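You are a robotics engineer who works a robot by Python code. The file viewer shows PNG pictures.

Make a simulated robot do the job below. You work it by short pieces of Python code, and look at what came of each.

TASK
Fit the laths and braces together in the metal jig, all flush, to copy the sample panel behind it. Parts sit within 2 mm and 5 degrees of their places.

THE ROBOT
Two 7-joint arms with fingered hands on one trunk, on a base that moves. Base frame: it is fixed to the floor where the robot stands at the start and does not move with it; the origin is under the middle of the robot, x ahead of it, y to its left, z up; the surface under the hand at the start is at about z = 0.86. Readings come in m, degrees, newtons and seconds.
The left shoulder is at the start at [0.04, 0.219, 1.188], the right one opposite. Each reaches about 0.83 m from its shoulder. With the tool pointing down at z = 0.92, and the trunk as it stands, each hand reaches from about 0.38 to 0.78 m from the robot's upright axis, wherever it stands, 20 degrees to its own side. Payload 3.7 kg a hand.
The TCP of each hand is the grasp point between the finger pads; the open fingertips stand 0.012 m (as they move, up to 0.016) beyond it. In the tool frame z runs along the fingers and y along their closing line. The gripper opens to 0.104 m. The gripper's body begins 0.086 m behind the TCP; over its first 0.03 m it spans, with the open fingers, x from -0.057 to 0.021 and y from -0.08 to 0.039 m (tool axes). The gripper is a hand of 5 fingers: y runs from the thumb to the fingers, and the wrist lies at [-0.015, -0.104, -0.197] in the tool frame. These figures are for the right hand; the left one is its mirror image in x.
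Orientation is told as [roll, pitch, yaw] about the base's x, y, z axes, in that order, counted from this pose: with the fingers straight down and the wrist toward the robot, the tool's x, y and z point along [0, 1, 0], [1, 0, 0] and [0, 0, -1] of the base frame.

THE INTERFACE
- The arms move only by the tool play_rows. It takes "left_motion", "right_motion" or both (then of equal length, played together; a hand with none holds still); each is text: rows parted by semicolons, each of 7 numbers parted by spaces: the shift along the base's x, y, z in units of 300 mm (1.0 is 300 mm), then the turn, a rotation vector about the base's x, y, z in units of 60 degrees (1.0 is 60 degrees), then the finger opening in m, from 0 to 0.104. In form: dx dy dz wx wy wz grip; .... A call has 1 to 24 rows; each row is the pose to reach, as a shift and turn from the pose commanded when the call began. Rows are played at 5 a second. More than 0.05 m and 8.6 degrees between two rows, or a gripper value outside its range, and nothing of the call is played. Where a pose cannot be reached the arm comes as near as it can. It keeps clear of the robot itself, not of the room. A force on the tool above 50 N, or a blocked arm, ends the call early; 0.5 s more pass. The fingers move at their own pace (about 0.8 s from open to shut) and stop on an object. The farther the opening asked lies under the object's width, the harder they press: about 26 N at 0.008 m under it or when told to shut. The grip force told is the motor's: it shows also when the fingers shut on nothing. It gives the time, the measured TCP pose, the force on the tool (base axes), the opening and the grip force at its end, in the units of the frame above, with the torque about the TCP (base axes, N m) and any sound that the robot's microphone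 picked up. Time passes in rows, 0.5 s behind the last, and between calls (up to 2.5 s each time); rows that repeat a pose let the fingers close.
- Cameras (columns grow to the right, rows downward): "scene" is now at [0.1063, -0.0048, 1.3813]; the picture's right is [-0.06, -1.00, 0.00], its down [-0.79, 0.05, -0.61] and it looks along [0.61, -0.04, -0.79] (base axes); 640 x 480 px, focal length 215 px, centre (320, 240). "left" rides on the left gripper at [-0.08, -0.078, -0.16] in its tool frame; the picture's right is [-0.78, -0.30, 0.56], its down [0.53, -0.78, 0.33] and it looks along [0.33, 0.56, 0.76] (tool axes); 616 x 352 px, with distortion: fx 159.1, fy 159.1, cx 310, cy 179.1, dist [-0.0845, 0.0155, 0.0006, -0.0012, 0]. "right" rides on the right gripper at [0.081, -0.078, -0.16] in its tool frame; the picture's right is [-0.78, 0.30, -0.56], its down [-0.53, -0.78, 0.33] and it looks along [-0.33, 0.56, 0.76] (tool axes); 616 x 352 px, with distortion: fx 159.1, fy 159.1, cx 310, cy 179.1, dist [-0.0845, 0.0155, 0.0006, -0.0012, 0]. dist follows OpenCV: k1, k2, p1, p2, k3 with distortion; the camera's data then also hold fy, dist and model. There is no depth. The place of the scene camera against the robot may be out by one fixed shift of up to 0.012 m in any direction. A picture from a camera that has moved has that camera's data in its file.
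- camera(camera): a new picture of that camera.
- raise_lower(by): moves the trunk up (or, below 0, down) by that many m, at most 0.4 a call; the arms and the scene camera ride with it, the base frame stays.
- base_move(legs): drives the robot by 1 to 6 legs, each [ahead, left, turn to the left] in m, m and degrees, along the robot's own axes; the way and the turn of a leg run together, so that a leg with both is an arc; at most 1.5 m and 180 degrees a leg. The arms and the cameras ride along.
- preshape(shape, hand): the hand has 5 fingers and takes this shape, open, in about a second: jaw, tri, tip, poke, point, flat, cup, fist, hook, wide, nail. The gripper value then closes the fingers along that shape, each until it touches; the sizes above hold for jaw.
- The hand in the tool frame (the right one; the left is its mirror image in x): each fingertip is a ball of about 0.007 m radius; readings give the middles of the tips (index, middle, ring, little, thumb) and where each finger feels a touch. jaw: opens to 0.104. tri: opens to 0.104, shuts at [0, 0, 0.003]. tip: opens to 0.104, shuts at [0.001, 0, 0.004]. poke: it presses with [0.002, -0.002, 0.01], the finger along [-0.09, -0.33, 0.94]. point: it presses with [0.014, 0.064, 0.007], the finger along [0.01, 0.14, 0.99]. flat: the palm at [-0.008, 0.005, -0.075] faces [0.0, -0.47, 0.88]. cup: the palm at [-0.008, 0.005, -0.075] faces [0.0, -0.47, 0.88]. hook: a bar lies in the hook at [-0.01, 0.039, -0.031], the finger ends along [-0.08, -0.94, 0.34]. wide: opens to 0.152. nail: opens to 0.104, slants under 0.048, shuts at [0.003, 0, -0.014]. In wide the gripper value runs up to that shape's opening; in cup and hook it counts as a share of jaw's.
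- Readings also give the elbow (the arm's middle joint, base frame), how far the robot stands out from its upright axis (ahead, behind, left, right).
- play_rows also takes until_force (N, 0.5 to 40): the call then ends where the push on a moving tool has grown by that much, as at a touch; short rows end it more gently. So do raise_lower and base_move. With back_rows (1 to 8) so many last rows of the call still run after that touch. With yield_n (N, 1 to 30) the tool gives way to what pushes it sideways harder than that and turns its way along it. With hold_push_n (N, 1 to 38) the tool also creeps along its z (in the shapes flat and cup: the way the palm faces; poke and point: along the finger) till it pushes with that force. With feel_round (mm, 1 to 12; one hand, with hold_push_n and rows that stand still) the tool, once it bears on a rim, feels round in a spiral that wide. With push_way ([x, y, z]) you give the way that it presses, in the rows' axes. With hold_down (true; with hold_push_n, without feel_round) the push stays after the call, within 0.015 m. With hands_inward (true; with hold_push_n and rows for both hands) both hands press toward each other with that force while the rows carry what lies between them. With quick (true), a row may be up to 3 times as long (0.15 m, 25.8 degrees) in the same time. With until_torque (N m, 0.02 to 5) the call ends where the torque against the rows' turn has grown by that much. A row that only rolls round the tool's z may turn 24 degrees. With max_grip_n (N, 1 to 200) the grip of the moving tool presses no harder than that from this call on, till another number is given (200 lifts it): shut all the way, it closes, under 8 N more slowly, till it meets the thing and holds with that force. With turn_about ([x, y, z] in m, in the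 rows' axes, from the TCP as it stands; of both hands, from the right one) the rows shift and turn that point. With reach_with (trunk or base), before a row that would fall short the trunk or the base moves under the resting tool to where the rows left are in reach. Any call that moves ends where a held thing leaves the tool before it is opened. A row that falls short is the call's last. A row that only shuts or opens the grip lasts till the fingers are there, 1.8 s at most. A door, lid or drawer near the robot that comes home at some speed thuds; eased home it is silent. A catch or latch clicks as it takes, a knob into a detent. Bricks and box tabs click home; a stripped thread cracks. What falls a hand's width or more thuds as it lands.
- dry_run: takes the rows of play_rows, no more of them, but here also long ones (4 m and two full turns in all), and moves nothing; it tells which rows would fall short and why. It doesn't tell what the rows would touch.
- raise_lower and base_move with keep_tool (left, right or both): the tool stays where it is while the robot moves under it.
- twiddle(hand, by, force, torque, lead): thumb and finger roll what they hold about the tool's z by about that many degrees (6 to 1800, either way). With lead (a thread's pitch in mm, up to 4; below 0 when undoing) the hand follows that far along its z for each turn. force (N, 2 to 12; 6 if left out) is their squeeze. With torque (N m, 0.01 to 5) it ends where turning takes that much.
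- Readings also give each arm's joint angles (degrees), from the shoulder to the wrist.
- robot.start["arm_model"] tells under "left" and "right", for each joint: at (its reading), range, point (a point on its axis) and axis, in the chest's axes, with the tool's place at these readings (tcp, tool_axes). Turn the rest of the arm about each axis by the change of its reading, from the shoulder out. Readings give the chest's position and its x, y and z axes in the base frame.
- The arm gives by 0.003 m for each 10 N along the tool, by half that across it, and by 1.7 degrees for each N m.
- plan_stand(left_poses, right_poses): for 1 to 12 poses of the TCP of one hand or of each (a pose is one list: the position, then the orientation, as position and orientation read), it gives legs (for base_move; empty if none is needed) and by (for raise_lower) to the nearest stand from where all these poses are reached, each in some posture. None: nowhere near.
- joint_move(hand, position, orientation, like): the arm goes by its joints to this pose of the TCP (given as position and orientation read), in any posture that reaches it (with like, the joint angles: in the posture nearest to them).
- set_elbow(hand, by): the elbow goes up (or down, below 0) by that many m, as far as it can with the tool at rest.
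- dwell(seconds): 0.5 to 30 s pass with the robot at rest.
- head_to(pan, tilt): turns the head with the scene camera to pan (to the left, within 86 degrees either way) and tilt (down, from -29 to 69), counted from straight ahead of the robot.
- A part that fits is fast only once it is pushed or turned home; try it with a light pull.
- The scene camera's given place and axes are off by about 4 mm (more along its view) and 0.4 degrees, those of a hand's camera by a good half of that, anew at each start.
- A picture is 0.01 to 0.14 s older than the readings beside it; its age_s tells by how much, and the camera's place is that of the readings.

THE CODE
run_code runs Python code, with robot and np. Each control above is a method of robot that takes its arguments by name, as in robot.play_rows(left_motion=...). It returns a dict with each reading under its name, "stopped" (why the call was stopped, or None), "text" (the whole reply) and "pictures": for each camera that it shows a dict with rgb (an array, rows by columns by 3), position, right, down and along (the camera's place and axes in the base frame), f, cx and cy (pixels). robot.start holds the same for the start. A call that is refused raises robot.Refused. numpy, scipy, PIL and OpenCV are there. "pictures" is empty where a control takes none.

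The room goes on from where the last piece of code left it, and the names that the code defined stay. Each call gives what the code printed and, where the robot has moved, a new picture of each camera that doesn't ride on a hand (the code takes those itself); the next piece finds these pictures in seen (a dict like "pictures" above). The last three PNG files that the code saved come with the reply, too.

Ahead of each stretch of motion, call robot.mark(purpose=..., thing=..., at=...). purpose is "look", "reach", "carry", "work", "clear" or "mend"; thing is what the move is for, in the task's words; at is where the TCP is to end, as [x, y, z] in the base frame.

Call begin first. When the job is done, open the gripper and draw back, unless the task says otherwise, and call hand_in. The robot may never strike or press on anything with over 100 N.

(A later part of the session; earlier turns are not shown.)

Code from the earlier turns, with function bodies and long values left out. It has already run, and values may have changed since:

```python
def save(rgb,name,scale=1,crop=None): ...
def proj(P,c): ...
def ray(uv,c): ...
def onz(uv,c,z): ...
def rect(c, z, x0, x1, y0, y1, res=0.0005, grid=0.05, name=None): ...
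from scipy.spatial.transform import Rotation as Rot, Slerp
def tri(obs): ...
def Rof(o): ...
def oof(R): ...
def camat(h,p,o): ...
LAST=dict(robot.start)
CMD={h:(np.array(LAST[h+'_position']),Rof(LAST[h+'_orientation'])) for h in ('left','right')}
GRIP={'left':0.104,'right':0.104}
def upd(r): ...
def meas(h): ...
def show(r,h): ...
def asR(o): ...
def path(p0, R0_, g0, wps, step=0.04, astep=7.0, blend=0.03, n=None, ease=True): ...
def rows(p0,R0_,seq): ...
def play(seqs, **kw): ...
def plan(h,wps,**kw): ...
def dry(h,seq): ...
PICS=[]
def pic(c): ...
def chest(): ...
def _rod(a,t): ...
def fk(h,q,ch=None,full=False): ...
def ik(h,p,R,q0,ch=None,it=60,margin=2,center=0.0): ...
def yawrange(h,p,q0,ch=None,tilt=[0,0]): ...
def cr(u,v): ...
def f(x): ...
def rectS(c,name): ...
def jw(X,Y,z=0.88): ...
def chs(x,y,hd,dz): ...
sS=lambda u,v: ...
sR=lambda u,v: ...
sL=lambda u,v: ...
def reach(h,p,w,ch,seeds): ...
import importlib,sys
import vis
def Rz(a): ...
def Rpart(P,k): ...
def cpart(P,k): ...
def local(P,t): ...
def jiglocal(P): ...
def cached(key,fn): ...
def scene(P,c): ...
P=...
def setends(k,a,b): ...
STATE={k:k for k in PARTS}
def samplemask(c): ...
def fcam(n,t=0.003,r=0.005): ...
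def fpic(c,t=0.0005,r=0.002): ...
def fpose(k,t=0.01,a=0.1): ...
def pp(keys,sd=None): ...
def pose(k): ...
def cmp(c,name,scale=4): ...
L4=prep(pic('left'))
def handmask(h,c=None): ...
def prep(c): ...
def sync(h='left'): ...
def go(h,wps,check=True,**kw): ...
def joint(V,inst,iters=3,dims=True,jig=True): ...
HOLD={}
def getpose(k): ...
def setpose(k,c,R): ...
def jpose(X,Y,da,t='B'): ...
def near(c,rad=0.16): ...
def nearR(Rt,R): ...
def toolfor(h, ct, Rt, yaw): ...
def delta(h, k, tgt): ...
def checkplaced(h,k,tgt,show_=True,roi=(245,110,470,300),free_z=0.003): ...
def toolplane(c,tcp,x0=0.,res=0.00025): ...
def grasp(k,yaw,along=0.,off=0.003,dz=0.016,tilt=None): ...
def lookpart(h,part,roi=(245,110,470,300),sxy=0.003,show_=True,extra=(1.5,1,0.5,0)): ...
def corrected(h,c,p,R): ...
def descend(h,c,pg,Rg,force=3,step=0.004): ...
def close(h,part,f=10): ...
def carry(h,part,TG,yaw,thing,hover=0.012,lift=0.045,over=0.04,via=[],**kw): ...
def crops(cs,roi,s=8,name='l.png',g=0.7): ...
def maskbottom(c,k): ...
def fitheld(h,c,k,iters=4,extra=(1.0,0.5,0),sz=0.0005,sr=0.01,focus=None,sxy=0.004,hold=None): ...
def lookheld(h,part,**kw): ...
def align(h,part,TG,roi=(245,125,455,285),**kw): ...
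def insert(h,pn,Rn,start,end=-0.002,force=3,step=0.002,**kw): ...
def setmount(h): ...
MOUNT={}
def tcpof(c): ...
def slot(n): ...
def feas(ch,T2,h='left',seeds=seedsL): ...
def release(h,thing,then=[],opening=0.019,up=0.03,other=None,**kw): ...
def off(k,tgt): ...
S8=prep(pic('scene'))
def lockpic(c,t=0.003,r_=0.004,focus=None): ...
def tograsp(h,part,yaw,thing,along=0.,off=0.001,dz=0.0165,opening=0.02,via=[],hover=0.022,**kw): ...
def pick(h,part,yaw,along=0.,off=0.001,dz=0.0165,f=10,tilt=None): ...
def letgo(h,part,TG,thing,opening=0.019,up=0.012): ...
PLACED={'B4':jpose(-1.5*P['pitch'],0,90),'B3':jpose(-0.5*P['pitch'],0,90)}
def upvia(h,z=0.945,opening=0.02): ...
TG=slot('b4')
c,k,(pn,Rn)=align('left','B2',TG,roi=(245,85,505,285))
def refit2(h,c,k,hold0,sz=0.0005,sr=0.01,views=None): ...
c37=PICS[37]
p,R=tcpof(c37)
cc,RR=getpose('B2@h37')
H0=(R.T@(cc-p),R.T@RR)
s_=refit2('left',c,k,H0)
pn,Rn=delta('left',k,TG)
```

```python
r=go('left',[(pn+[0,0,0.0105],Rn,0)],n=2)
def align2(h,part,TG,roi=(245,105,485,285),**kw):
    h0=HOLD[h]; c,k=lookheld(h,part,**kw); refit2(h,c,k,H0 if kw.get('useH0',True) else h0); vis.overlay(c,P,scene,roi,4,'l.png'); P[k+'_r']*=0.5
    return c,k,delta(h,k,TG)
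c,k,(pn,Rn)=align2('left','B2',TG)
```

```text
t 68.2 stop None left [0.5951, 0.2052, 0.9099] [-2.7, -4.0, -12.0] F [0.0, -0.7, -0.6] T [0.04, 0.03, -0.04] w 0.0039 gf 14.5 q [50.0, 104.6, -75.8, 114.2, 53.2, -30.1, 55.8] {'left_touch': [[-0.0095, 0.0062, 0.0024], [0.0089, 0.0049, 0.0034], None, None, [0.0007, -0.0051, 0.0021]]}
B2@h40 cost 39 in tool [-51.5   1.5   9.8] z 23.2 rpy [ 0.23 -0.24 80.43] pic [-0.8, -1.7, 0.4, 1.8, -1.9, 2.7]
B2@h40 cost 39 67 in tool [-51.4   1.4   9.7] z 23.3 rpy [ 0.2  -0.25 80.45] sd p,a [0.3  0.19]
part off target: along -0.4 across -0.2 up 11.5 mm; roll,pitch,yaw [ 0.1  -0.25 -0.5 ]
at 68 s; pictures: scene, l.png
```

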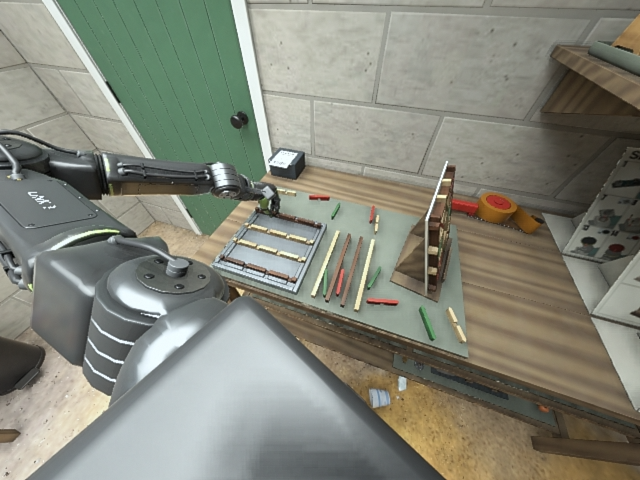

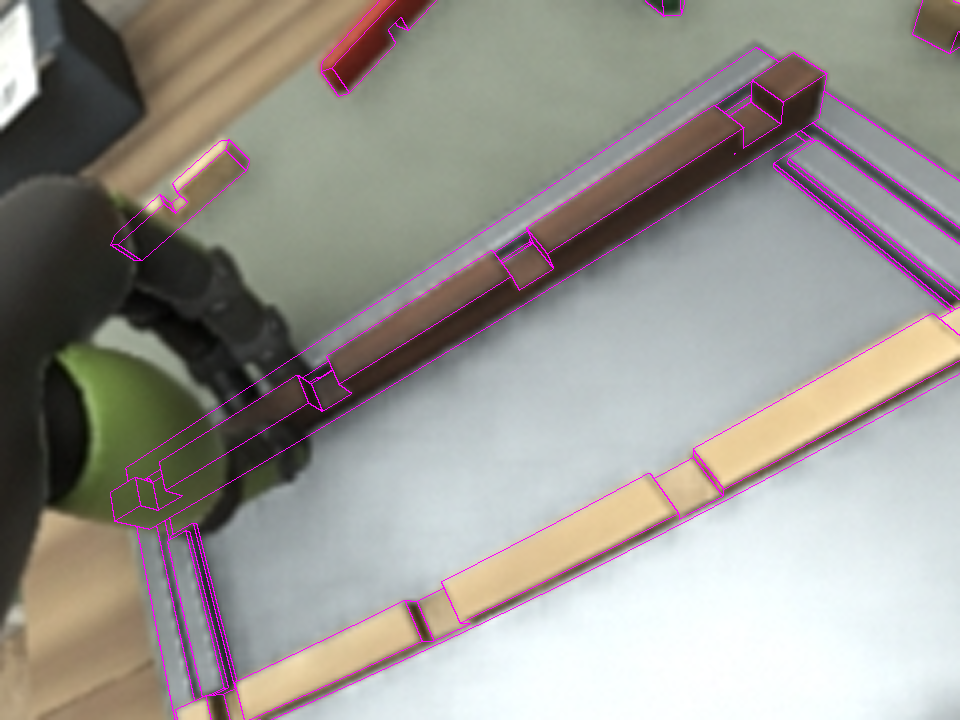

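```python
r=insert('left',pn,Rn,0.0095,end=-0.001)
c,k,_=align2('left','B2',TG)
```

```text
t 70.0 stop stopped in row 6 (left hand): the force on the tool changed by as much as was asked; the commanded pose now lies on the row's line, as far along as the tool got left [0.5945, 0.205, 0.9018] [-2.7, -4.3, -11.9] F [0.0, -0.2, 0.5] T [0.05, -0.02, -0.01] w 0.0045 gf 13.6 q [49.9, 103.9, -77.1, 113.9, 50.6, -29.4, 58.0] {'left_touch': [[-0.0086, 0.0051, 0.0029], [0.0105, 0.0048, 0.004], None, None, [0.001, -0.0051, 0.0027]]}
B2@h42 cost 40 in tool [-51.3   1.6   9.5] z 14.9 rpy [-0.78 -1.12 81.17] pic [-1.0, 0.4, -0.0, -1.3, -5.3, 0.1]
B2@h42 cost 40 68 in tool [-51.2   2.   10. ] z 14.4 rpy [-2.32 -0.81 81.  ] sd p,a [0.28 0.18]
part off target: along -0.0 across -0.1 up 2.6 mm; roll,pitch,yaw [-1.16 -0.81  0.04]
at 70 s; pictures: scene, l.png
```

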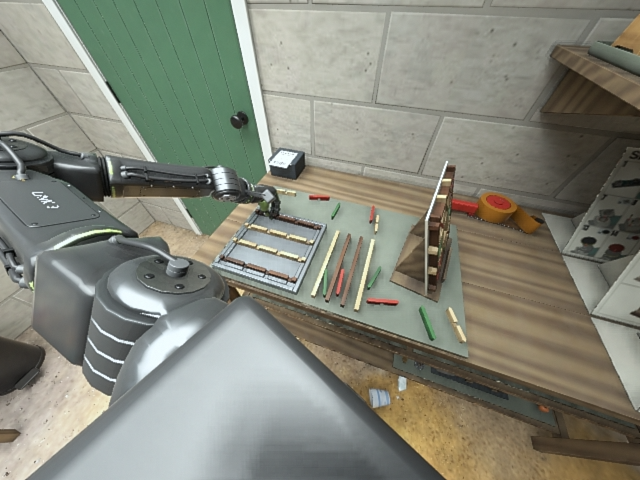

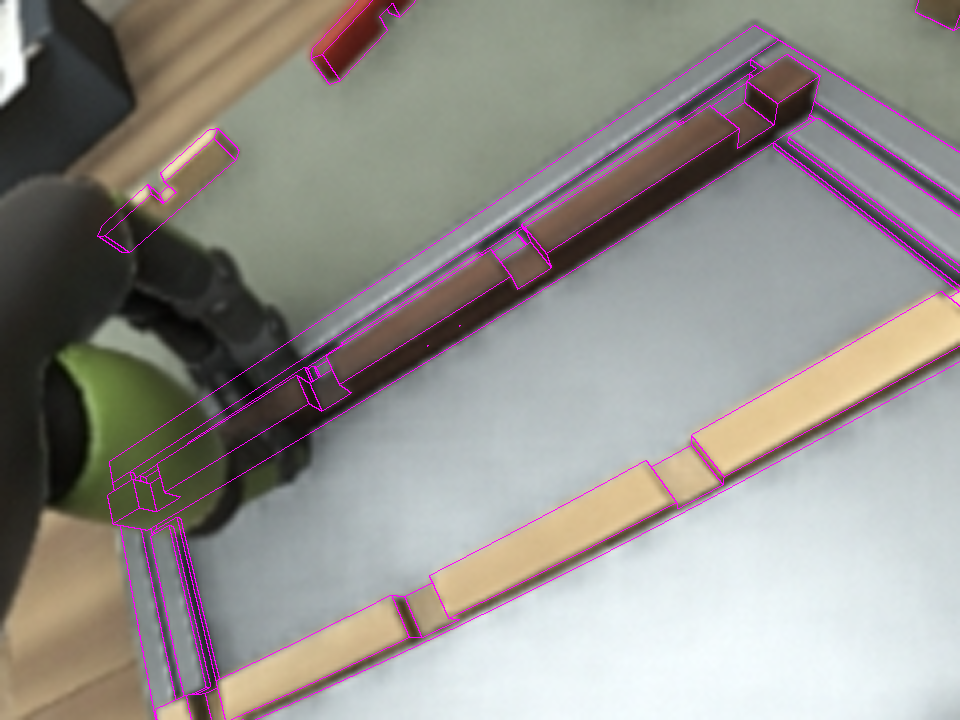

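```python
cf=vis.fixed(L4,P); p,R=tcpof(L4)
def totool(uv,x0):
    d=R.T@ray(np.array(uv,float),cf); o=R.T@(cf['position']-p); return ((o+d*(x0-o[0])/d[0])*1000).round(1)
for n,uv,x0 in (('tip',(314.9,195.5),-0.0083),('DIP pin',(309.5,188.8),-0.015),('PIP pin',(298.1,177.4),-0.016),('DIP bump',(311,179),-0.0083),('PIP bump',(297,164),-0.0083),('mid tip',(303.8,198.8),0.0088),('thumb',(316.9,218.1),0)): print(n,totool(uv,x0))
s_=PICS[39]; tc=tcpof(PICS[38])
sS_=[c_ for c_ in PICS if c_['name']=='scene']
save(np.concatenate([toolplane(L4,tcpof(L4),-0.0083),toolplane(PICS[37],tcpof(PICS[37]),-0.0083)],1),'l.png')
save(S8['rgb'],'s.png',10,(315,150,385,220))
```

```text
tip [-8.3 13.7  3.1]
DIP pin [-15.   12.  -19.1]
PIP pin [-16.   19.6 -38. ]
DIP bump [-8.3 43.4 10.4]
PIP bump [ -8.3  58.  -14.9]
mid tip [ 8.8 19.2  4.2]
thumb [  0.  -13.1   3.9]
at 70 s; pictures: l.png, s.png
```

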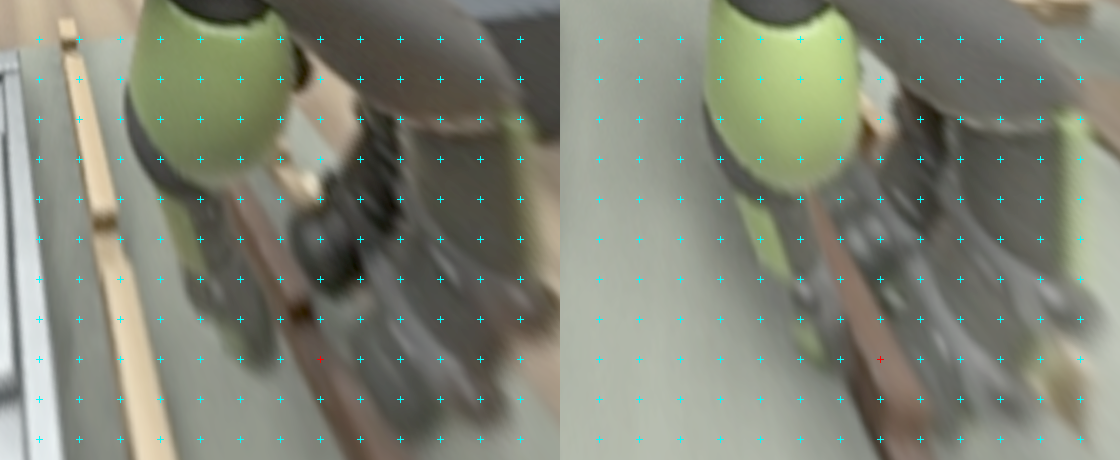

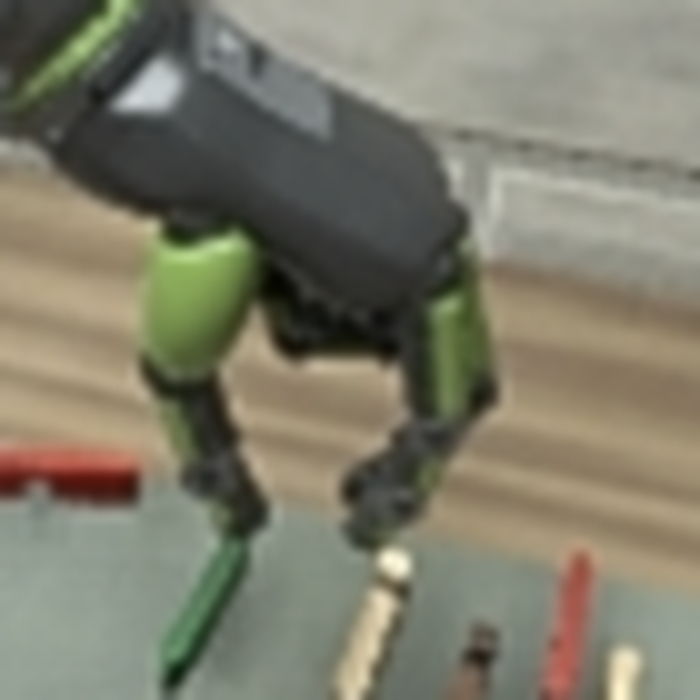

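```python
letgo('left','B2',TG,'dark lower lath',up=0.02)
c=checkplaced('left','B2@j',TG,show_=False)
TILT=-4.5
tograsp('left','U4',-99,'light upper lath',along=0.0095,off=-0.0012,dz=0.018,opening=0.019,via=upvia('left',0.95,0.019))
c=pick('left','U4',-99,along=0.0095,off=-0.0012,dz=0.018,f=12)
```

```text
t 71.9 stop None left [0.5949, 0.2051, 0.9235] [-2.7, -4.3, -11.9] F [-0.4, 0.4, -0.8] T [-0.02, -0.02, 0.01] w 0.022 gf 0.0 q [49.7, 105.6, -73.8, 115.0, 55.9, -31.2, 53.8] {}
it 0 cost [63.4] step 0.00236
it 4 cost [36.5] step 0.00041
B2@j off: along 0.3 across 0.1 up 1.0 mm; rpy [ 0.   -0.27  0.17]
t 75.6 stop None left [0.4496, -0.1078, 0.9123] [-0.2, -4.1, -98.7] F [0.1, -0.3, 0.3] T [-0.02, 0.01, 0.04] w 0.022 gf 0.0 q [53.0, 63.5, -61.7, 116.9, 89.5, -53.7, -24.5] {}
it 0 cost [70.5] step 0.0062
it 5 cost [62.2] step 6e-05
('U4', 0.4398, -0.1065, -8.97) moved [ 0.13  0.13 -0.01] pic [-1.0, -0.5, 0.6, 3.9, 2.0, 1.6]
part cost 38 tips [ 16.8  17.  -18. ]
t 77.9 stop None left [0.4505, -0.1085, 0.8904] [-0.1, -4.6, -99.2] F [-0.2, 0.2, -0.3] T [-0.02, -0.01, 0.02] w 0.022 gf 0.0 q [50.2, 62.9, -62.6, 115.0, 88.7, -50.9, -27.6] {}
t 79.6 stop None left [0.45, -0.1082, 0.8903] [-0.1, -4.5, -99.2] F [0.5, 1.0, 1.3] T [-0.02, 0.01, 0.02] w 0.0033 gf 11.4 q [50.1, 62.9, -62.6, 115.1, 88.7, -50.9, -27.5] {'left_mean force': [0.27, -0.14, 0.1], 'left_touch': [[-0.0091, 0.0022, 0.0041], [0.0079, 0.0043, 0.0044], None, None, [0.0005, -0.0075, 0.0033]], 'right_mean force': [-0.05, 0.02, 0.22]}
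[[-0.0091, 0.0068, 0.0038], [0.0082, 0.0076, 0.0037], [0.0246, -0.0071, -0.0608], [0.0352, -0.0081, -0.0666], [-0.0004, -0.0121, 0.0031]]
gripped; in tool [-10.9   6.    9.6] cost 67
at 80 s; pictures: scene, l0.png
```

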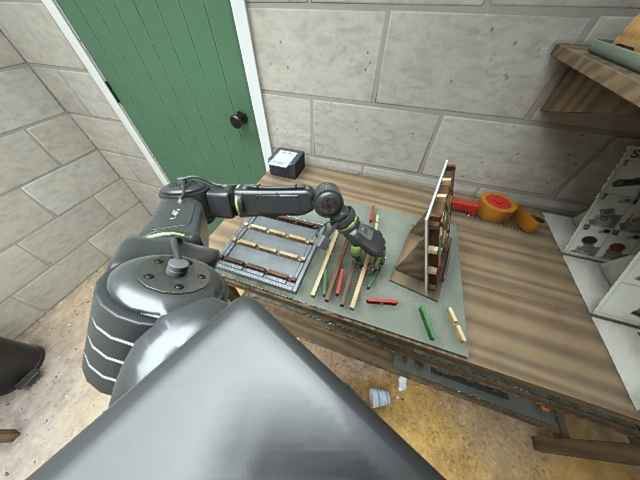

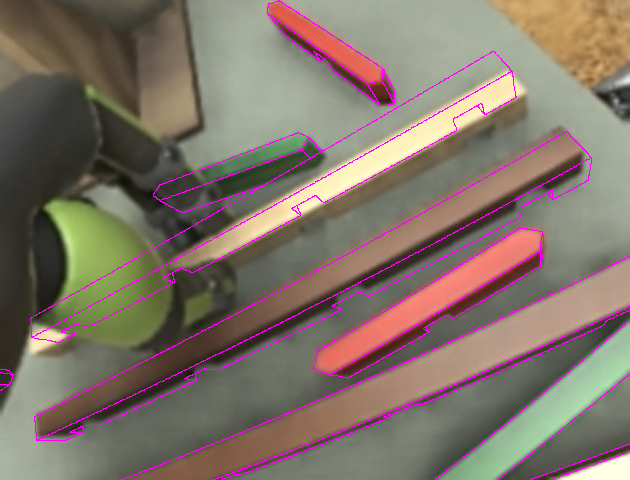

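```python
def close(h,part,f=10):
    p,R=CMD[h]; r=play({h:[(p,R,0.)]},max_grip_n=f)
    p,R=meas(h); cc,RR=getpose(STATE[part]); t=R.T@(cc-p); tp=np.array(r[h+'_fingertips'])
    t[1]=(tp[4,1]+tp[:2,1].mean())/2; HOLD[h]=(t,R.T@RR); return r
def fitgripped(h,c,kk):
    best=None; prep(c)
    for i in range(6): P['pic%d_%d'%(c['id'],i)]=0.
    p,R=c['tcp']; setpose(kk,p+R@HOLD[h][0],R@HOLD[h][1]); P[kk+'_z']=0.; P[kk+'_p']=0.; P[kk+'_r']=0.
    vis.fit([c],P,scene,fpic(c,0.001,0.003),iters=3,extra=[1,0.5,0],focus=near(c)-{kk},gain=1.2,verbose=False)
    for dy in(0,-0.002,0.002):
        p,R=tcpof(c); setpose(kk,p+R@(HOLD[h][0]+[0,dy,0]),R@HOLD[h][1]); P[kk+'_z']=0.; P[kk+'_p']=0.; P[kk+'_r']=0.
        vis.fit([c],P,scene,fpose(kk,0.003,0.05),iters=5,extra=[1,0.5,0.5,0],focus={kk},gain=1.2,verbose=False)
        if best is None or c['last']['cost']<best[0]: best=(c['last']['cost'],getpose(kk))
    setpose(kk,*best[1]); p,R=tcpof(c); cc,RR=best[1]; HOLD[h]=(R.T@(cc-p),R.T@RR)
    print('gripped; in tool',(HOLD[h][0]*1000).round(1),'yaw in tool %.1f'%((np.degrees(P[kk+'_a'])+90-oof(R)[2]+90)%180-90),'cost %.0f'%best[0])
    vis.overlay(c,P,scene,(245,125,455,285),3,'l0.png')
def pick(h,part,yaw,along=0.,off=0.001,dz=0.0165,f=10,tilt=None):
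    k=STATE[part]; old=np.array([P[k+'_x'],P[k+'_y']])
    c=lookpart(h,part,show_=False,extra=(1.2,0.8,0.5,0)); o=vis.viewsys(c,P,scene,[],{k},jac=False)
    print('part cost %.0f'%o['cost'],'tips',np.round(np.array(LAST[h+'_fingertips'])[[0,1,4],1]*1000,1))
    if o['cost']>90 or np.linalg.norm(old-[P[k+'_x'],P[k+'_y']])>0.0025:
        vis.overlay(c,P,scene,(245,60,560,352),3,'l.png'); raise RuntimeError('part is not where expected')
    r=descend(h,c,*grasp(k,yaw,along,off,dz,tilt))
    if r['stopped']:
        c=prep(pic(h)); vis.overlay(c,P,scene,(245,125,455,285),4,'l.png'); raise RuntimeError('touch on the way down')
    close(h,part,f)
    c=pic(h); c['id']=len(PICS)-1; kk='%s@h%d'%(part,c['id']); STATE[part]=kk; fitgripped(h,c,kk); return c
p,R=meas('left'); cc,RR=getpose('U4'); t=R.T@(cc-p); t[1]=-0.0024; HOLD['left']=(t,R.T@RR)
fitgripped('left',c,STATE['U4']); H0=HOLD['left']
```

```text
gripped; in tool [-9.7 -2.9  8.8] yaw in tool -2.9 cost 36
at 80 s; pictures: l0.png
```

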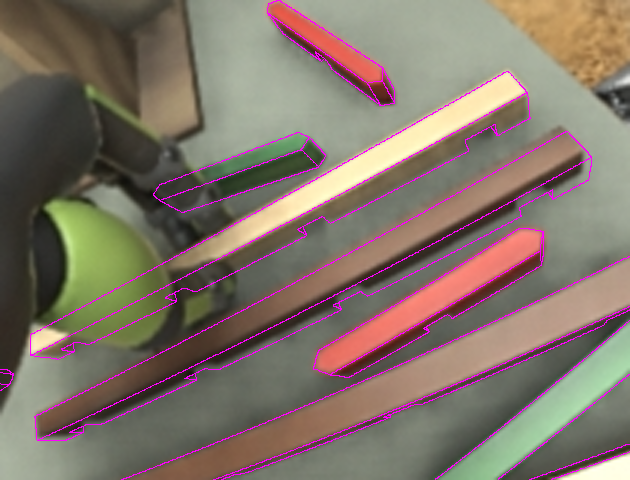

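```python
TG=slot('u3'); carry('left','U4',TG,-99,'light upper lath',lift=0.055,over=0.045,hover=0.021)
c,k,(pn,Rn)=align2('left','U4',TG)
```

```text
t 82.3 stop None left [0.4921, 0.1348, 0.9243] [-0.6, -4.2, -96.2] F [0.9, 0.7, 0.4] T [0.02, 0.01, -0.02] w 0.003 gf 11.8 q [41.9, 100.6, -63.0, 106.8, 136.3, -53.4, -80.8] {'left_touch': [[-0.009, 0.002, 0.004], [0.0075, 0.0038, 0.0034], None, None, [-0.0012, -0.0071, 0.0033]]}
U4@h47 cost 58 in tool [-7.5 -3.5  8.4] z 34.3 rpy [ -0.41   0.89 -10.97] pic [-1.2, 0.5, -0.5, 1.9, -3.3, -1.4]
U4@h47 cost 58 88 in tool [-9.2 -2.9  9.5] z 33.3 rpy [-1.78 -1.81 -9.67] sd p,a [0.15 0.08]
part off target: along 0.0 across 1.1 up 21.5 mm; roll,pitch,yaw [-0.9  -1.8  -0.64]
at 82 s; pictures: scene, l.png
```

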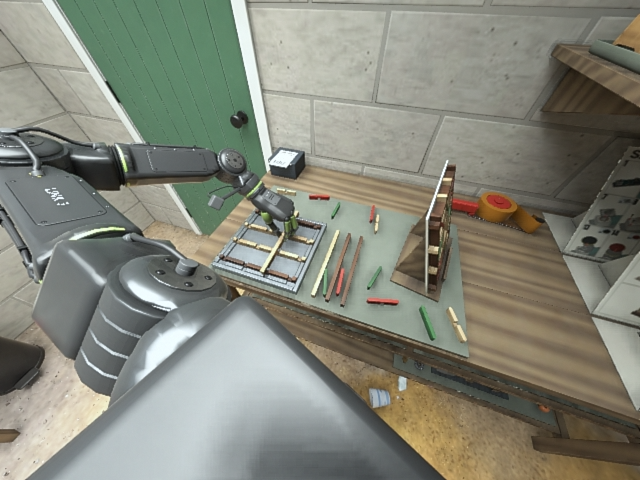

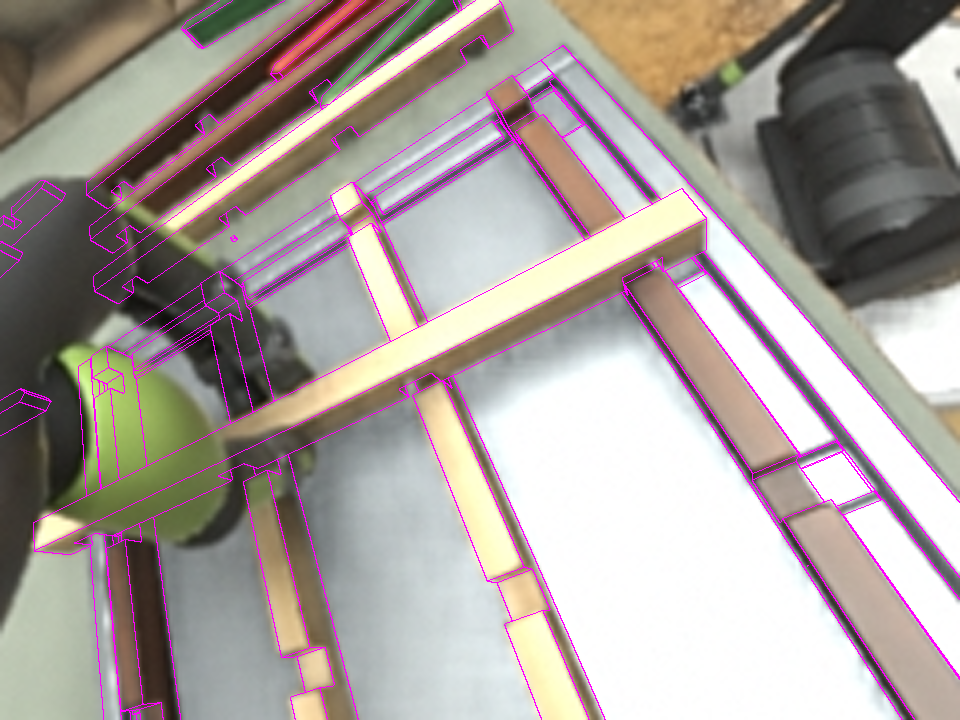

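```python
LOW=['B4@j','B3@j','B1@j','B2@j']
def fitlow(views,held=None):
    free={}
    for k_ in LOW:
        P[k_+'_z']=0.;P[k_+'_p']=0.;P[k_+'_r']=0.; free.update(fpose(k_,0.0006,0.004))
    for c_ in views: free.update(fpic(c_,0.001,0.002))
    pri={}
    for k_ in LOW:
        ct,Rt=PLACED[k_[:2]]; Rt=nearR(Rt,Rpart(P,k_)); pri.update({k_+'_x':ct[0],k_+'_y':ct[1],k_+'_a':np.arctan2(Rt[1,0],Rt[0,0])})
    vis.fit(views,P,scene,free,iters=3,focus=set(LOW)|{'J'},gain=1.2,prior0=pri,verbose=False)
    for k_ in LOW: print(off(k_,PLACED[k_[:2]]))
def jloc(c): return Rz(P['J_a']).T@(c-[P['J_x'],P['J_y'],0])
def utarget(j):
    pts=[]
    for k_ in LOW:
        cc,RR=getpose(k_); RR=nearR(RR,Rz(P['J_a']+np.pi/2)); pts.append(jloc(cc+RR[:,0]*j*P['pitch']))
    pts=np.array(pts); b=np.polyfit(pts[:,0],pts[:,1],1)
    return jpose(pts[:,0].mean(),np.polyval(b,pts[:,0].mean()),np.degrees(b[0])*0.5)
PLACED.update(B4=jpose(-1.5*P['pitch'],0,90),B3=jpose(-0.5*P['pitch'],0,90))
s_=PICS[-1]; fitlow([c,s_,PICS[44]])
TG=utarget(-0.5); print(jloc(TG[0])-jloc(slot('u3')[0]))
s2=refit2('left',c,k,H0); pn,Rn=delta('left',k,TG)
o=s2['last']; save(np.clip(np.concatenate([o['I'],o['synth']],1),0,255),'s.png',4)
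```

```text
B4@j off: along -0.5 across 0.5 up 0.0 mm; rpy [ 0.    0.   -0.08]
B3@j off: along -0.5 across -0.3 up 0.0 mm; rpy [ 0.    0.   -0.03]
B1@j off: along 0.1 across -0.4 up 0.0 mm; rpy [0.   0.   0.07]
B2@j off: along 0.1 across -0.5 up 0.0 mm; rpy [ 0.    0.   -0.12]
[ 0.00015642 -0.00021555  0.        ]
U4@h47 cost 56 86 in tool [-9.4 -3.1  9. ] z 33.9 rpy [-2.22 -2.37 -9.38] sd p,a [0.12 0.07]
part off target: along -0.4 across 1.5 up 22.1 mm; roll,pitch,yaw [-2.23 -2.36 -0.47]
at 82 s; pictures: s.png
```

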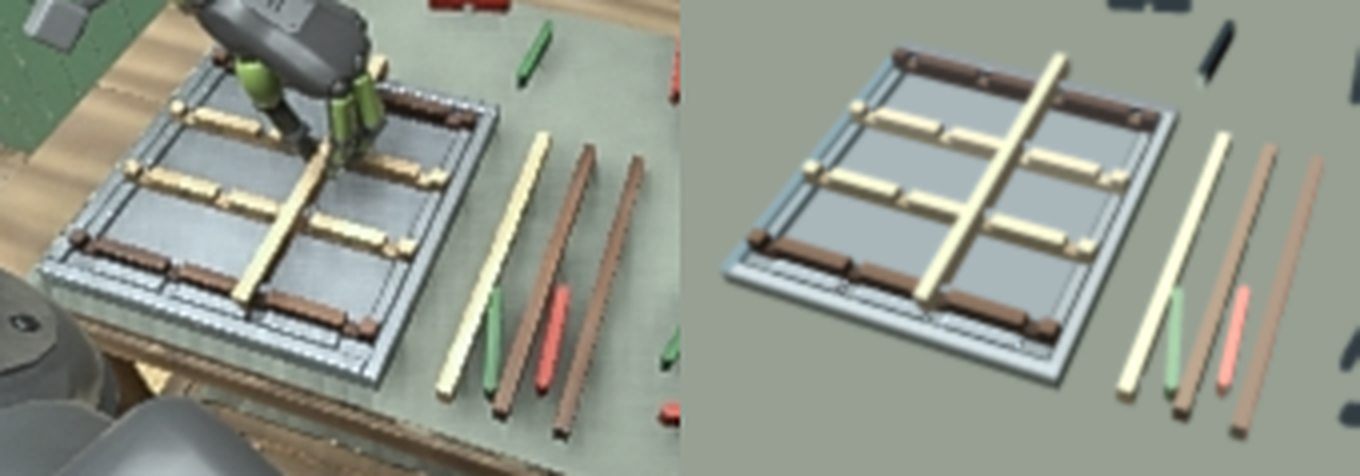

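```python
s=open('vis.py').read()
s=s.replace("pad=5,gain=1.3):","pad=5,gain=1.3,pen=None):").replace("        dx=np.linalg.solve(H,g)*gain\n","""        if pen is not None:
            r0=pen(P); Jp=np.array([(pen({**P,n:P.get(n,0.)+1e-6})-r0)/1e-6 for n in names]).T; H+=Jp.T@Jp; g-=Jp.T@r0
        dx=np.linalg.solve(H,g)*gain
""")
open('vis.py','w').write(s); importlib.reload(vis)
def tcpP(c,Q):
    e=np.array([Q.get('pic%d_%d'%(c['id'],i),0.) for i in range(6)]); U,_,V=np.linalg.svd(np.array([c['right'],c['down'],c['along']]).T)
    R=Rot.from_rotvec(e[3:]).as_matrix()@U@V@MOUNT[c['name']][1].T
    return c['position']+e[:3]-R@MOUNT[c['name']][0],R
def align(h,part,TG,roi=(245,105,485,285),sg=(0.0003,0.0015,0.0004),sroll=0.006,c=None,show_=True,two=True):
    if c is None:
        c=pic(h); c['id']=len(PICS)-1; STATE[part]='%s@h%d'%(part,c['id'])
    k=STATE[part]; prep(c); foc=near(c)|{v for v in c['state'].values() if '@j' in v}|{k}
    p,R=c['tcp']; setpose(k,p+R@HOLD[h][0],R@HOLD[h][1])
    vis.fit([c],P,scene,fpic(c,0.001,0.003),iters=3,extra=[1,0.5,0],focus=foc-{k},gain=1.2,verbose=False)
    p,R=tcpof(c); setpose(k,p+R@HOLD[h][0],R@HOLD[h][1]); V=[c]; fr=fpic(c,0.001,0.003)
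    if two:
        s_=prep(pic('scene')); vis.fit([s_],P,scene,fpic(s_,0.001,0.002),iters=3,extra=[0.7,0],focus=foc-{k},verbose=False); V.append(s_); fr.update(fpic(s_,0.001,0.002))
    g0=np.array([0,H0[0][1],0.0035]); gl=H0[1].T@(g0-H0[0])
    def pen(Q):
        p,R=tcpP(c,Q); cc,RR=cpart(Q,k),Rpart(Q,k); d=R.T@(cc+RR@gl-p)-g0
        return np.r_[d/np.array(sg),Rot.from_matrix(H0[1].T@R.T@RR).as_rotvec()[0]/sroll]
    fr.update({**fpose(k,0.01,0.1),k+'_z':0.01,k+'_p':0.06,k+'_r':0.1})
    for rep,ex in enumerate(([1.2,0.8,0.5],[0,0],[0,0,0])):
        prep(c); maskbottom(c,k)
        sd=vis.fit(V,P,scene,fr,iters=len(ex),extra=ex,focus=foc,gain=1.15,pen=pen,verbose=False)
    p,R=tcpof(c); cc,RR=getpose(k); HOLD[h]=(R.T@(cc-p),R.T@RR)
    print(k,'cost',[round(v['last']['cost']) for v in V],'slip mm',(pen(P)[:3]*np.array(sg)*1000).round(1),'turn in grip',Rot.from_matrix(H0[1].T@HOLD[h][1]).as_rotvec(degrees=True).round(1),'sd p,a',np.degrees([sd[k+'_p'],sd[k+'_a']]).round(2))
    if show_: vis.overlay(c,P,scene,roi,4,'l.png')
    return c,k,delta(h,k,TG)
_=align('left','U4',TG,c=c,two=False,show_=False)
c,k,(pn,Rn)=align('left','U4',TG,c=c,show_=False)
```

```text
Traceback (most recent call last):
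  File "code63", line 7, in <module>
    open('vis.py','w').write(s); importlib.reload(vis)
                                 ~~~~~~~~~~~~~~~~^^^^^
ImportError: module vis not in sys.modules
at 82 s; pictures: none, as the robot has not moved
```

```python
_rays=vis._RAY; exec(open('vis.py').read(),vis.__dict__); vis._RAY.update(_rays)
def tcpP(c,Q):
    e=np.array([Q.get('pic%d_%d'%(c['id'],i),0.) for i in range(6)]); U,_,V=np.linalg.svd(np.array([c['right'],c['down'],c['along']]).T)
    R=Rot.from_rotvec(e[3:]).as_matrix()@U@V@MOUNT[c['name']][1].T
    return c['position']+e[:3]-R@MOUNT[c['name']][0],R
def align(h,part,TG,roi=(245,105,485,285),sg=(0.0003,0.0015,0.0004),sroll=0.006,c=None,show_=True,two=True):
    if c is None:
        c=pic(h); c['id']=len(PICS)-1; STATE[part]='%s@h%d'%(part,c['id'])
    k=STATE[part]; prep(c); foc=near(c)|{v for v in c['state'].values() if '@j' in v}|{k}
    p,R=c['tcp']; setpose(k,p+R@HOLD[h][0],R@HOLD[h][1])
    vis.fit([c],P,scene,fpic(c,0.001,0.003),iters=3,extra=[1,0.5,0],focus=foc-{k},gain=1.2,verbose=False)
    p,R=tcpof(c); setpose(k,p+R@HOLD[h][0],R@HOLD[h][1]); V=[c]; fr=fpic(c,0.001,0.003)
    if two:
        s_=prep(pic('scene')); vis.fit([s_],P,scene,fpic(s_,0.001,0.002),iters=3,extra=[0.7,0],focus=foc-{k},verbose=False); V.append(s_); fr.update(fpic(s_,0.001,0.002))
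    g0=np.array([0,H0[0][1],0.0035]); gl=H0[1].T@(g0-H0[0])
    def pen(Q):
        p,R=tcpP(c,Q); cc,RR=cpart(Q,k),Rpart(Q,k); d=R.T@(cc+RR@gl-p)-g0
        return np.r_[d/np.array(sg),Rot.from_matrix(H0[1].T@R.T@RR).as_rotvec()[0]/sroll]
    fr.update({**fpose(k,0.01,0.1),k+'_z':0.01,k+'_p':0.06,k+'_r':0.1})
    for rep,ex in enumerate(([1.2,0.8,0.5],[0,0],[0,0,0])):
        prep(c); maskbottom(c,k)
        sd=vis.fit(V,P,scene,fr,iters=len(ex),extra=ex,focus=foc,gain=1.15,pen=pen,verbose=False)
    p,R=tcpof(c); cc,RR=getpose(k); HOLD[h]=(R.T@(cc-p),R.T@RR)
    print(k,'cost',[round(v['last']['cost']) for v in V],'slip mm',(pen(P)[:3]*np.array(sg)*1000).round(1),'turn in grip',Rot.from_matrix(H0[1].T@HOLD[h][1]).as_rotvec(degrees=True).round(1),'sd p,a',np.degrees([sd[k+'_p'],sd[k+'_a']]).round(2))
    if show_: vis.overlay(c,P,scene,roi,4,'l.png')
    return c,k,delta(h,k,TG)
_=align('left','U4',TG,c=c,two=False,show_=False)
c,k,(pn,Rn)=align('left','U4',TG,c=c,show_=False)
```

```text
U4@h47 cost [56] slip mm [ 0.3 -0.3  0. ] turn in grip [-0.4 -2.2 -0.4] sd p,a [0.46 0.24]
part off target: along -0.2 across 1.8 up 21.9 mm; roll,pitch,yaw [-0.01 -2.12 -0.57]
U4@h47 cost [56, 86] slip mm [ 0.1 -0.4 -0.1] turn in grip [-0.4 -2.5 -0.3] sd p,a [0.12 0.06]
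part off target: along -0.3 across 1.8 up 21.9 mm; roll,pitch,yaw [ 0.08 -2.39 -0.42]
at 82 s; pictures: none, as the robot has not moved
```

```python
r=insert('left',pn,Rn,0.020,end=0.012,step=0.003)
c,k,(pn,Rn)=align('left','U4',TG)
```

```text
t 83.5 stop None left [0.4932, 0.1326, 0.9116] [-3.1, -4.2, -95.2] F [0.1, 0.8, 1.3] T [-0.03, -0.03, -0.01] w 0.0025 gf 11.7 q [41.1, 98.4, -63.1, 104.9, 136.1, -54.2, -79.5] {'left_touch': [[-0.008, 0.003, 0.0044], [0.0083, 0.003, 0.0041], None, None, [-0.001, -0.0071, 0.0027]]}
Traceback (most recent call last):
  File "code65", line 3, in <module>
    c,k,(pn,Rn)=align('left','U4',TG)
                ~~~~~^^^^^^^^^^^^^^^^
  File "code64", line 10, in align
    k=STATE[part]; prep(c); foc=near(c)|{v for v in c['state'].values() if '@j' in v}|{k}
                                ~~~~^^^
  File "code32", line 14, in near
    p=c['tcp'][0]; return {'J'}|{k for k in c['state'].values() if k and np.hypot(P[k+'_x']-p[0],P[k+'_y']-p[1])<rad+(0.1 if k[0] in'BU' else 0)}
                                                                                  ~^^^^^^^^
KeyError: 'U4@h51_x'
at 84 s; pictures: scene
```

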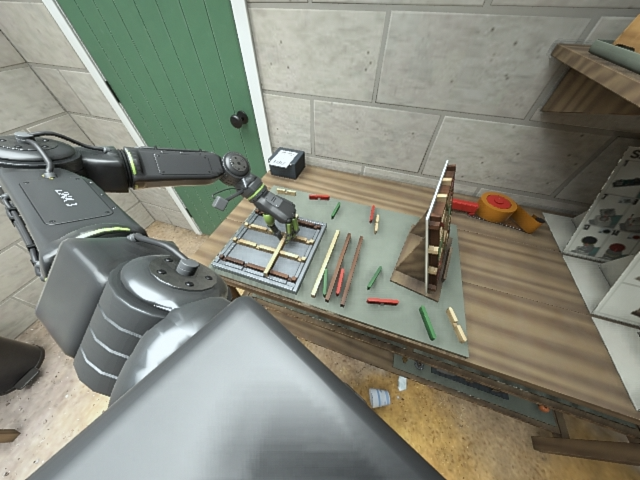

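```python
def near(c,rad=0.16):
    p=c['tcp'][0]; return {'J'}|{k for k in c['state'].values() if k and k+'_x' in P and np.hypot(P[k+'_x']-p[0],P[k+'_y']-p[1])<rad+(0.1 if k[0] in'BU' else 0)}
c,k,(pn,Rn)=align('left','U4',TG,c=PICS[-1])
```

```text
U4@h51 cost [56, 87] slip mm [ 0.1 -0.5  0.2] turn in grip [-0.2 -1.4  1.9] sd p,a [0.12 0.06]
part off target: along -0.0 across -1.2 up 11.7 mm; roll,pitch,yaw [0.03 1.11 2.54]
at 84 s; pictures: l.png
```

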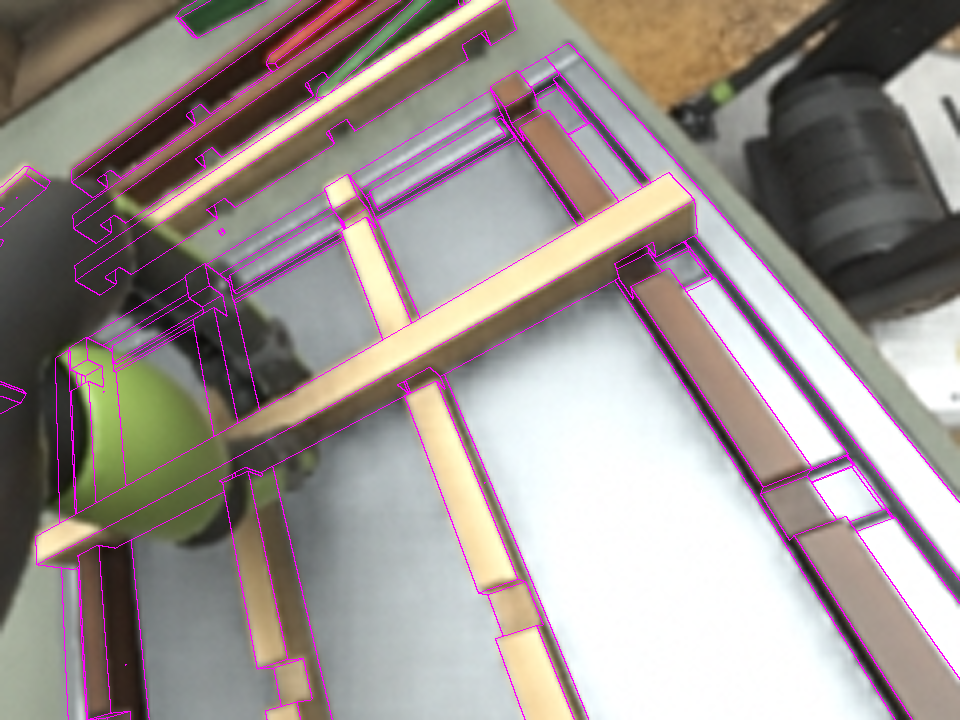

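```python
print(LAST['left_fingertips'])
r=play({'left':plan('left',[(pn+[0,0,0.0115],Rn,0)],n=2)},until_force=3); print(r['left_fingertips'])
c,k,(pn,Rn)=align('left','U4',TG)
```

```text
[[-0.0087, 0.0071, 0.0044], [0.0082, 0.0076, 0.0037], [0.0249, -0.0043, -0.0665], [0.0374, -0.0052, -0.0717], [-0.0011, -0.0121, 0.0029]]
t 84.3 stop None left [0.4932, 0.1326, 0.9119] [-2.1, -4.5, -97.8] F [0.0, 0.4, -0.1] T [-0.01, -0.02, -0.01] w 0.0028 gf 12.1 q [41.3, 98.1, -63.0, 104.5, 136.1, -55.4, -81.9] {'left_touch': [[-0.0088, 0.0025, 0.0044], [0.0082, 0.0035, 0.0042], None, None, [-0.0003, -0.0073, 0.0034]]}
[[-0.0087, 0.0071, 0.0044], [0.0082, 0.0076, 0.0037], [0.0249, -0.0043, -0.0665], [0.0374, -0.0052, -0.0717], [-0.0011, -0.0121, 0.0029]]
U4@h53 cost [58, 88] slip mm [ 0.1 -0.6  0.2] turn in grip [-0.1 -1.3  3.1] sd p,a [0.11 0.06]
part off target: along 0.1 across -0.7 up 11.4 mm; roll,pitch,yaw [0.3  0.45 1.39]
at 84 s; pictures: scene, l.png
```

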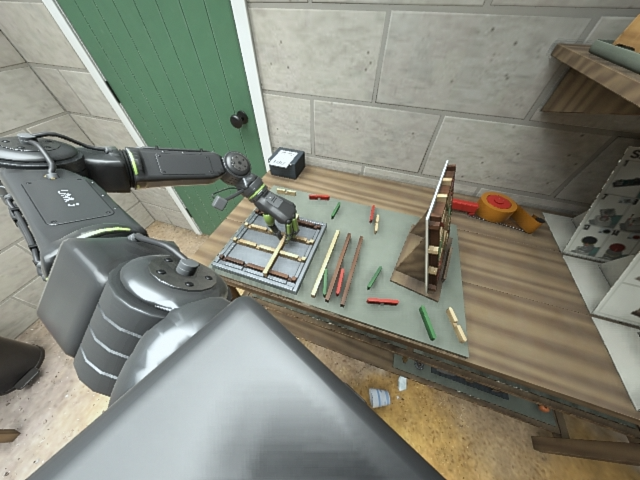

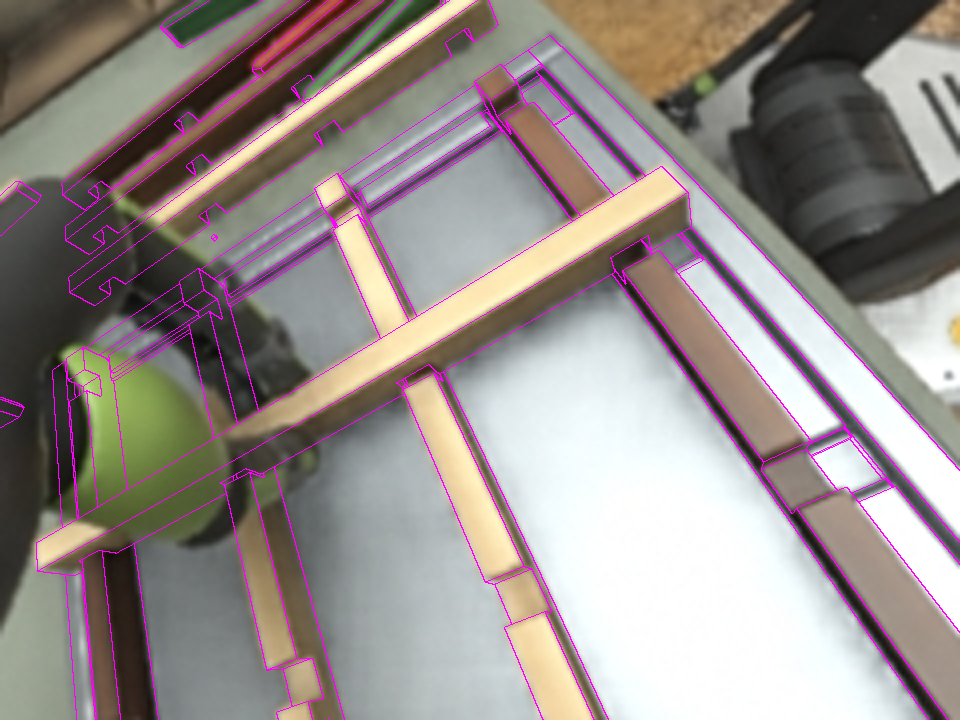

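```python
r=play({'left':plan('left',[(pn+[0,0,0.011],Rn,0)],n=2)},until_force=3); print(r['left_fingertips'])
c,k,(pn,Rn)=align('left','U4',TG,show_=False)
```

```text
t 85.1 stop None left [0.4917, 0.1344, 0.9118] [-1.7, -4.4, -99.4] F [0.2, -0.3, -0.4] T [-0.05, 0.0, -0.04] w 0.0028 gf 12.0 q [41.4, 97.9, -63.0, 104.2, 136.0, -56.4, -83.3] {'left_touch': [[-0.0093, 0.0035, 0.0045], [0.008, 0.0025, 0.0038], None, None, [-0.0009, -0.0068, 0.0022]]}
[[-0.0087, 0.0071, 0.0044], [0.0082, 0.0076, 0.0037], [0.0249, -0.0043, -0.0665], [0.0374, -0.0052, -0.0717], [-0.0011, -0.0121, 0.0029]]
U4@h55 cost [57, 87] slip mm [ 0.1 -0.5  0.3] turn in grip [-0.1 -1.   3.2] sd p,a [0.11 0.06]
part off target: along -0.2 across 0.3 up 10.9 mm; roll,pitch,yaw [ 0.03  0.06 -0.11]
at 85 s; pictures: scene
```

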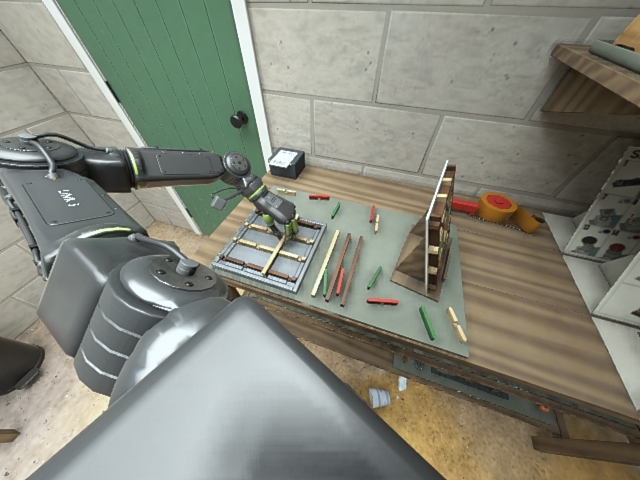

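```python
r=insert('left',pn,Rn,0.0095,end=-0.001,step=0.0015,force=4)
c,k,(pn,Rn)=align('left','U4',TG)
```

```text
t 87.1 stop None left [0.4923, 0.1332, 0.902] [-1.7, -4.4, -99.3] F [-0.4, 0.2, 3.1] T [0.03, -0.03, 0.0] w 0.002 gf 12.2 q [40.8, 97.0, -63.9, 103.6, 136.0, -55.1, -84.4] {'left_touch': [[-0.0085, 0.0032, 0.0036], [0.0074, 0.0026, 0.004], None, None, [-0.0008, -0.0066, 0.0033]]}
U4@h57 cost [61, 88] slip mm [ 0.1 -0.5 -0.2] turn in grip [-0.1 -1.3  3.1] sd p,a [0.11 0.06]
part off target: along -0.0 across -0.4 up 1.0 mm; roll,pitch,yaw [ 0.28  0.09 -0.29]
at 87 s; pictures: scene, l.png
```

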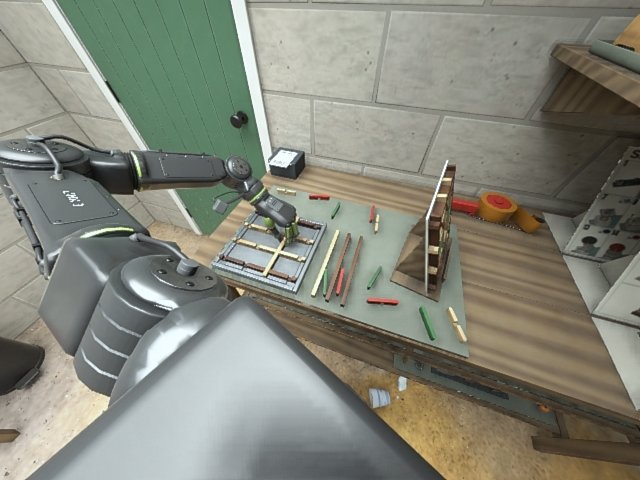

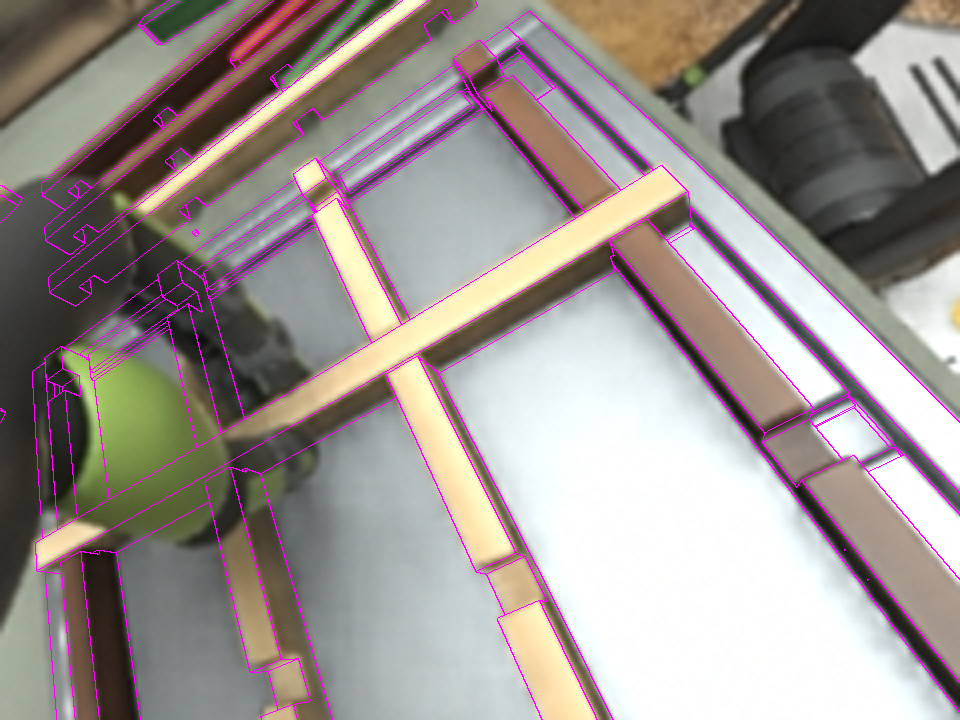

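```python
def presshome(h,thing,f=8,n=4):
    p,R=CMD[h]; robot.mark(purpose='work',thing=thing,at=(p-[0,0,0.001]).round(4).tolist())
    return play({h:[(p,R,GRIP[h])]*n},hold_push_n=f,push_way=[0,0,-1])
r=presshome('left','light upper lath'); print(r['text'].split('stops so far')[-1])
c,k,_=align('left','U4',TG,show_=False)
letgo('left','U4',TG,'light upper lath',up=0.025)
c=checkplaced('left','U4@j',TG,roi=(245,105,485,305))
```

```text
t 88.2 stop None left [0.4932, 0.1325, 0.9] [-1.6, -4.4, -99.3] F [-1.1, -0.5, 7.9] T [0.01, 0.01, -0.03] w 0.0028 gf 12.2 q [40.7, 96.8, -63.9, 103.4, 135.9, -55.0, -84.5] {'left_mean force': [-0.29, 0.37, 5.8], 'left_touch': [[-0.0073, 0.0027, 0.0041], [0.0085, 0.0033, 0.0028], None, None, [0.0001, -0.0068, 0.0037]], 'right_mean force': [-0.03, -0.11, -0.08]}
: 1, the hardest at 56 N
U4@h59 cost [60, 88] slip mm [ 0.1 -0.2 -0.7] turn in grip [ 0.1 -0.8  2.9] sd p,a [0.12 0.06]
part off target: along -0.1 across -1.0 up 0.3 mm; roll,pitch,yaw [ 0.48  0.48 -0.46]
t 91.0 stop None left [0.4925, 0.1335, 0.9227] [-1.7, -4.4, -99.3] F [0.2, 0.4, -0.4] T [-0.01, 0.0, 0.01] w 0.0189 gf 0.0 q [41.8, 98.6, -61.9, 104.7, 136.0, -57.4, -82.2] {}
it 0 cost [92.1] step 0.00441
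it 4 cost [56.8] step 0.00335
U4@j off: along -0.2 across -1.0 up 0.2 mm; rpy [-0.   -0.07 -0.26]
at 91 s; pictures: scene, l.png
```

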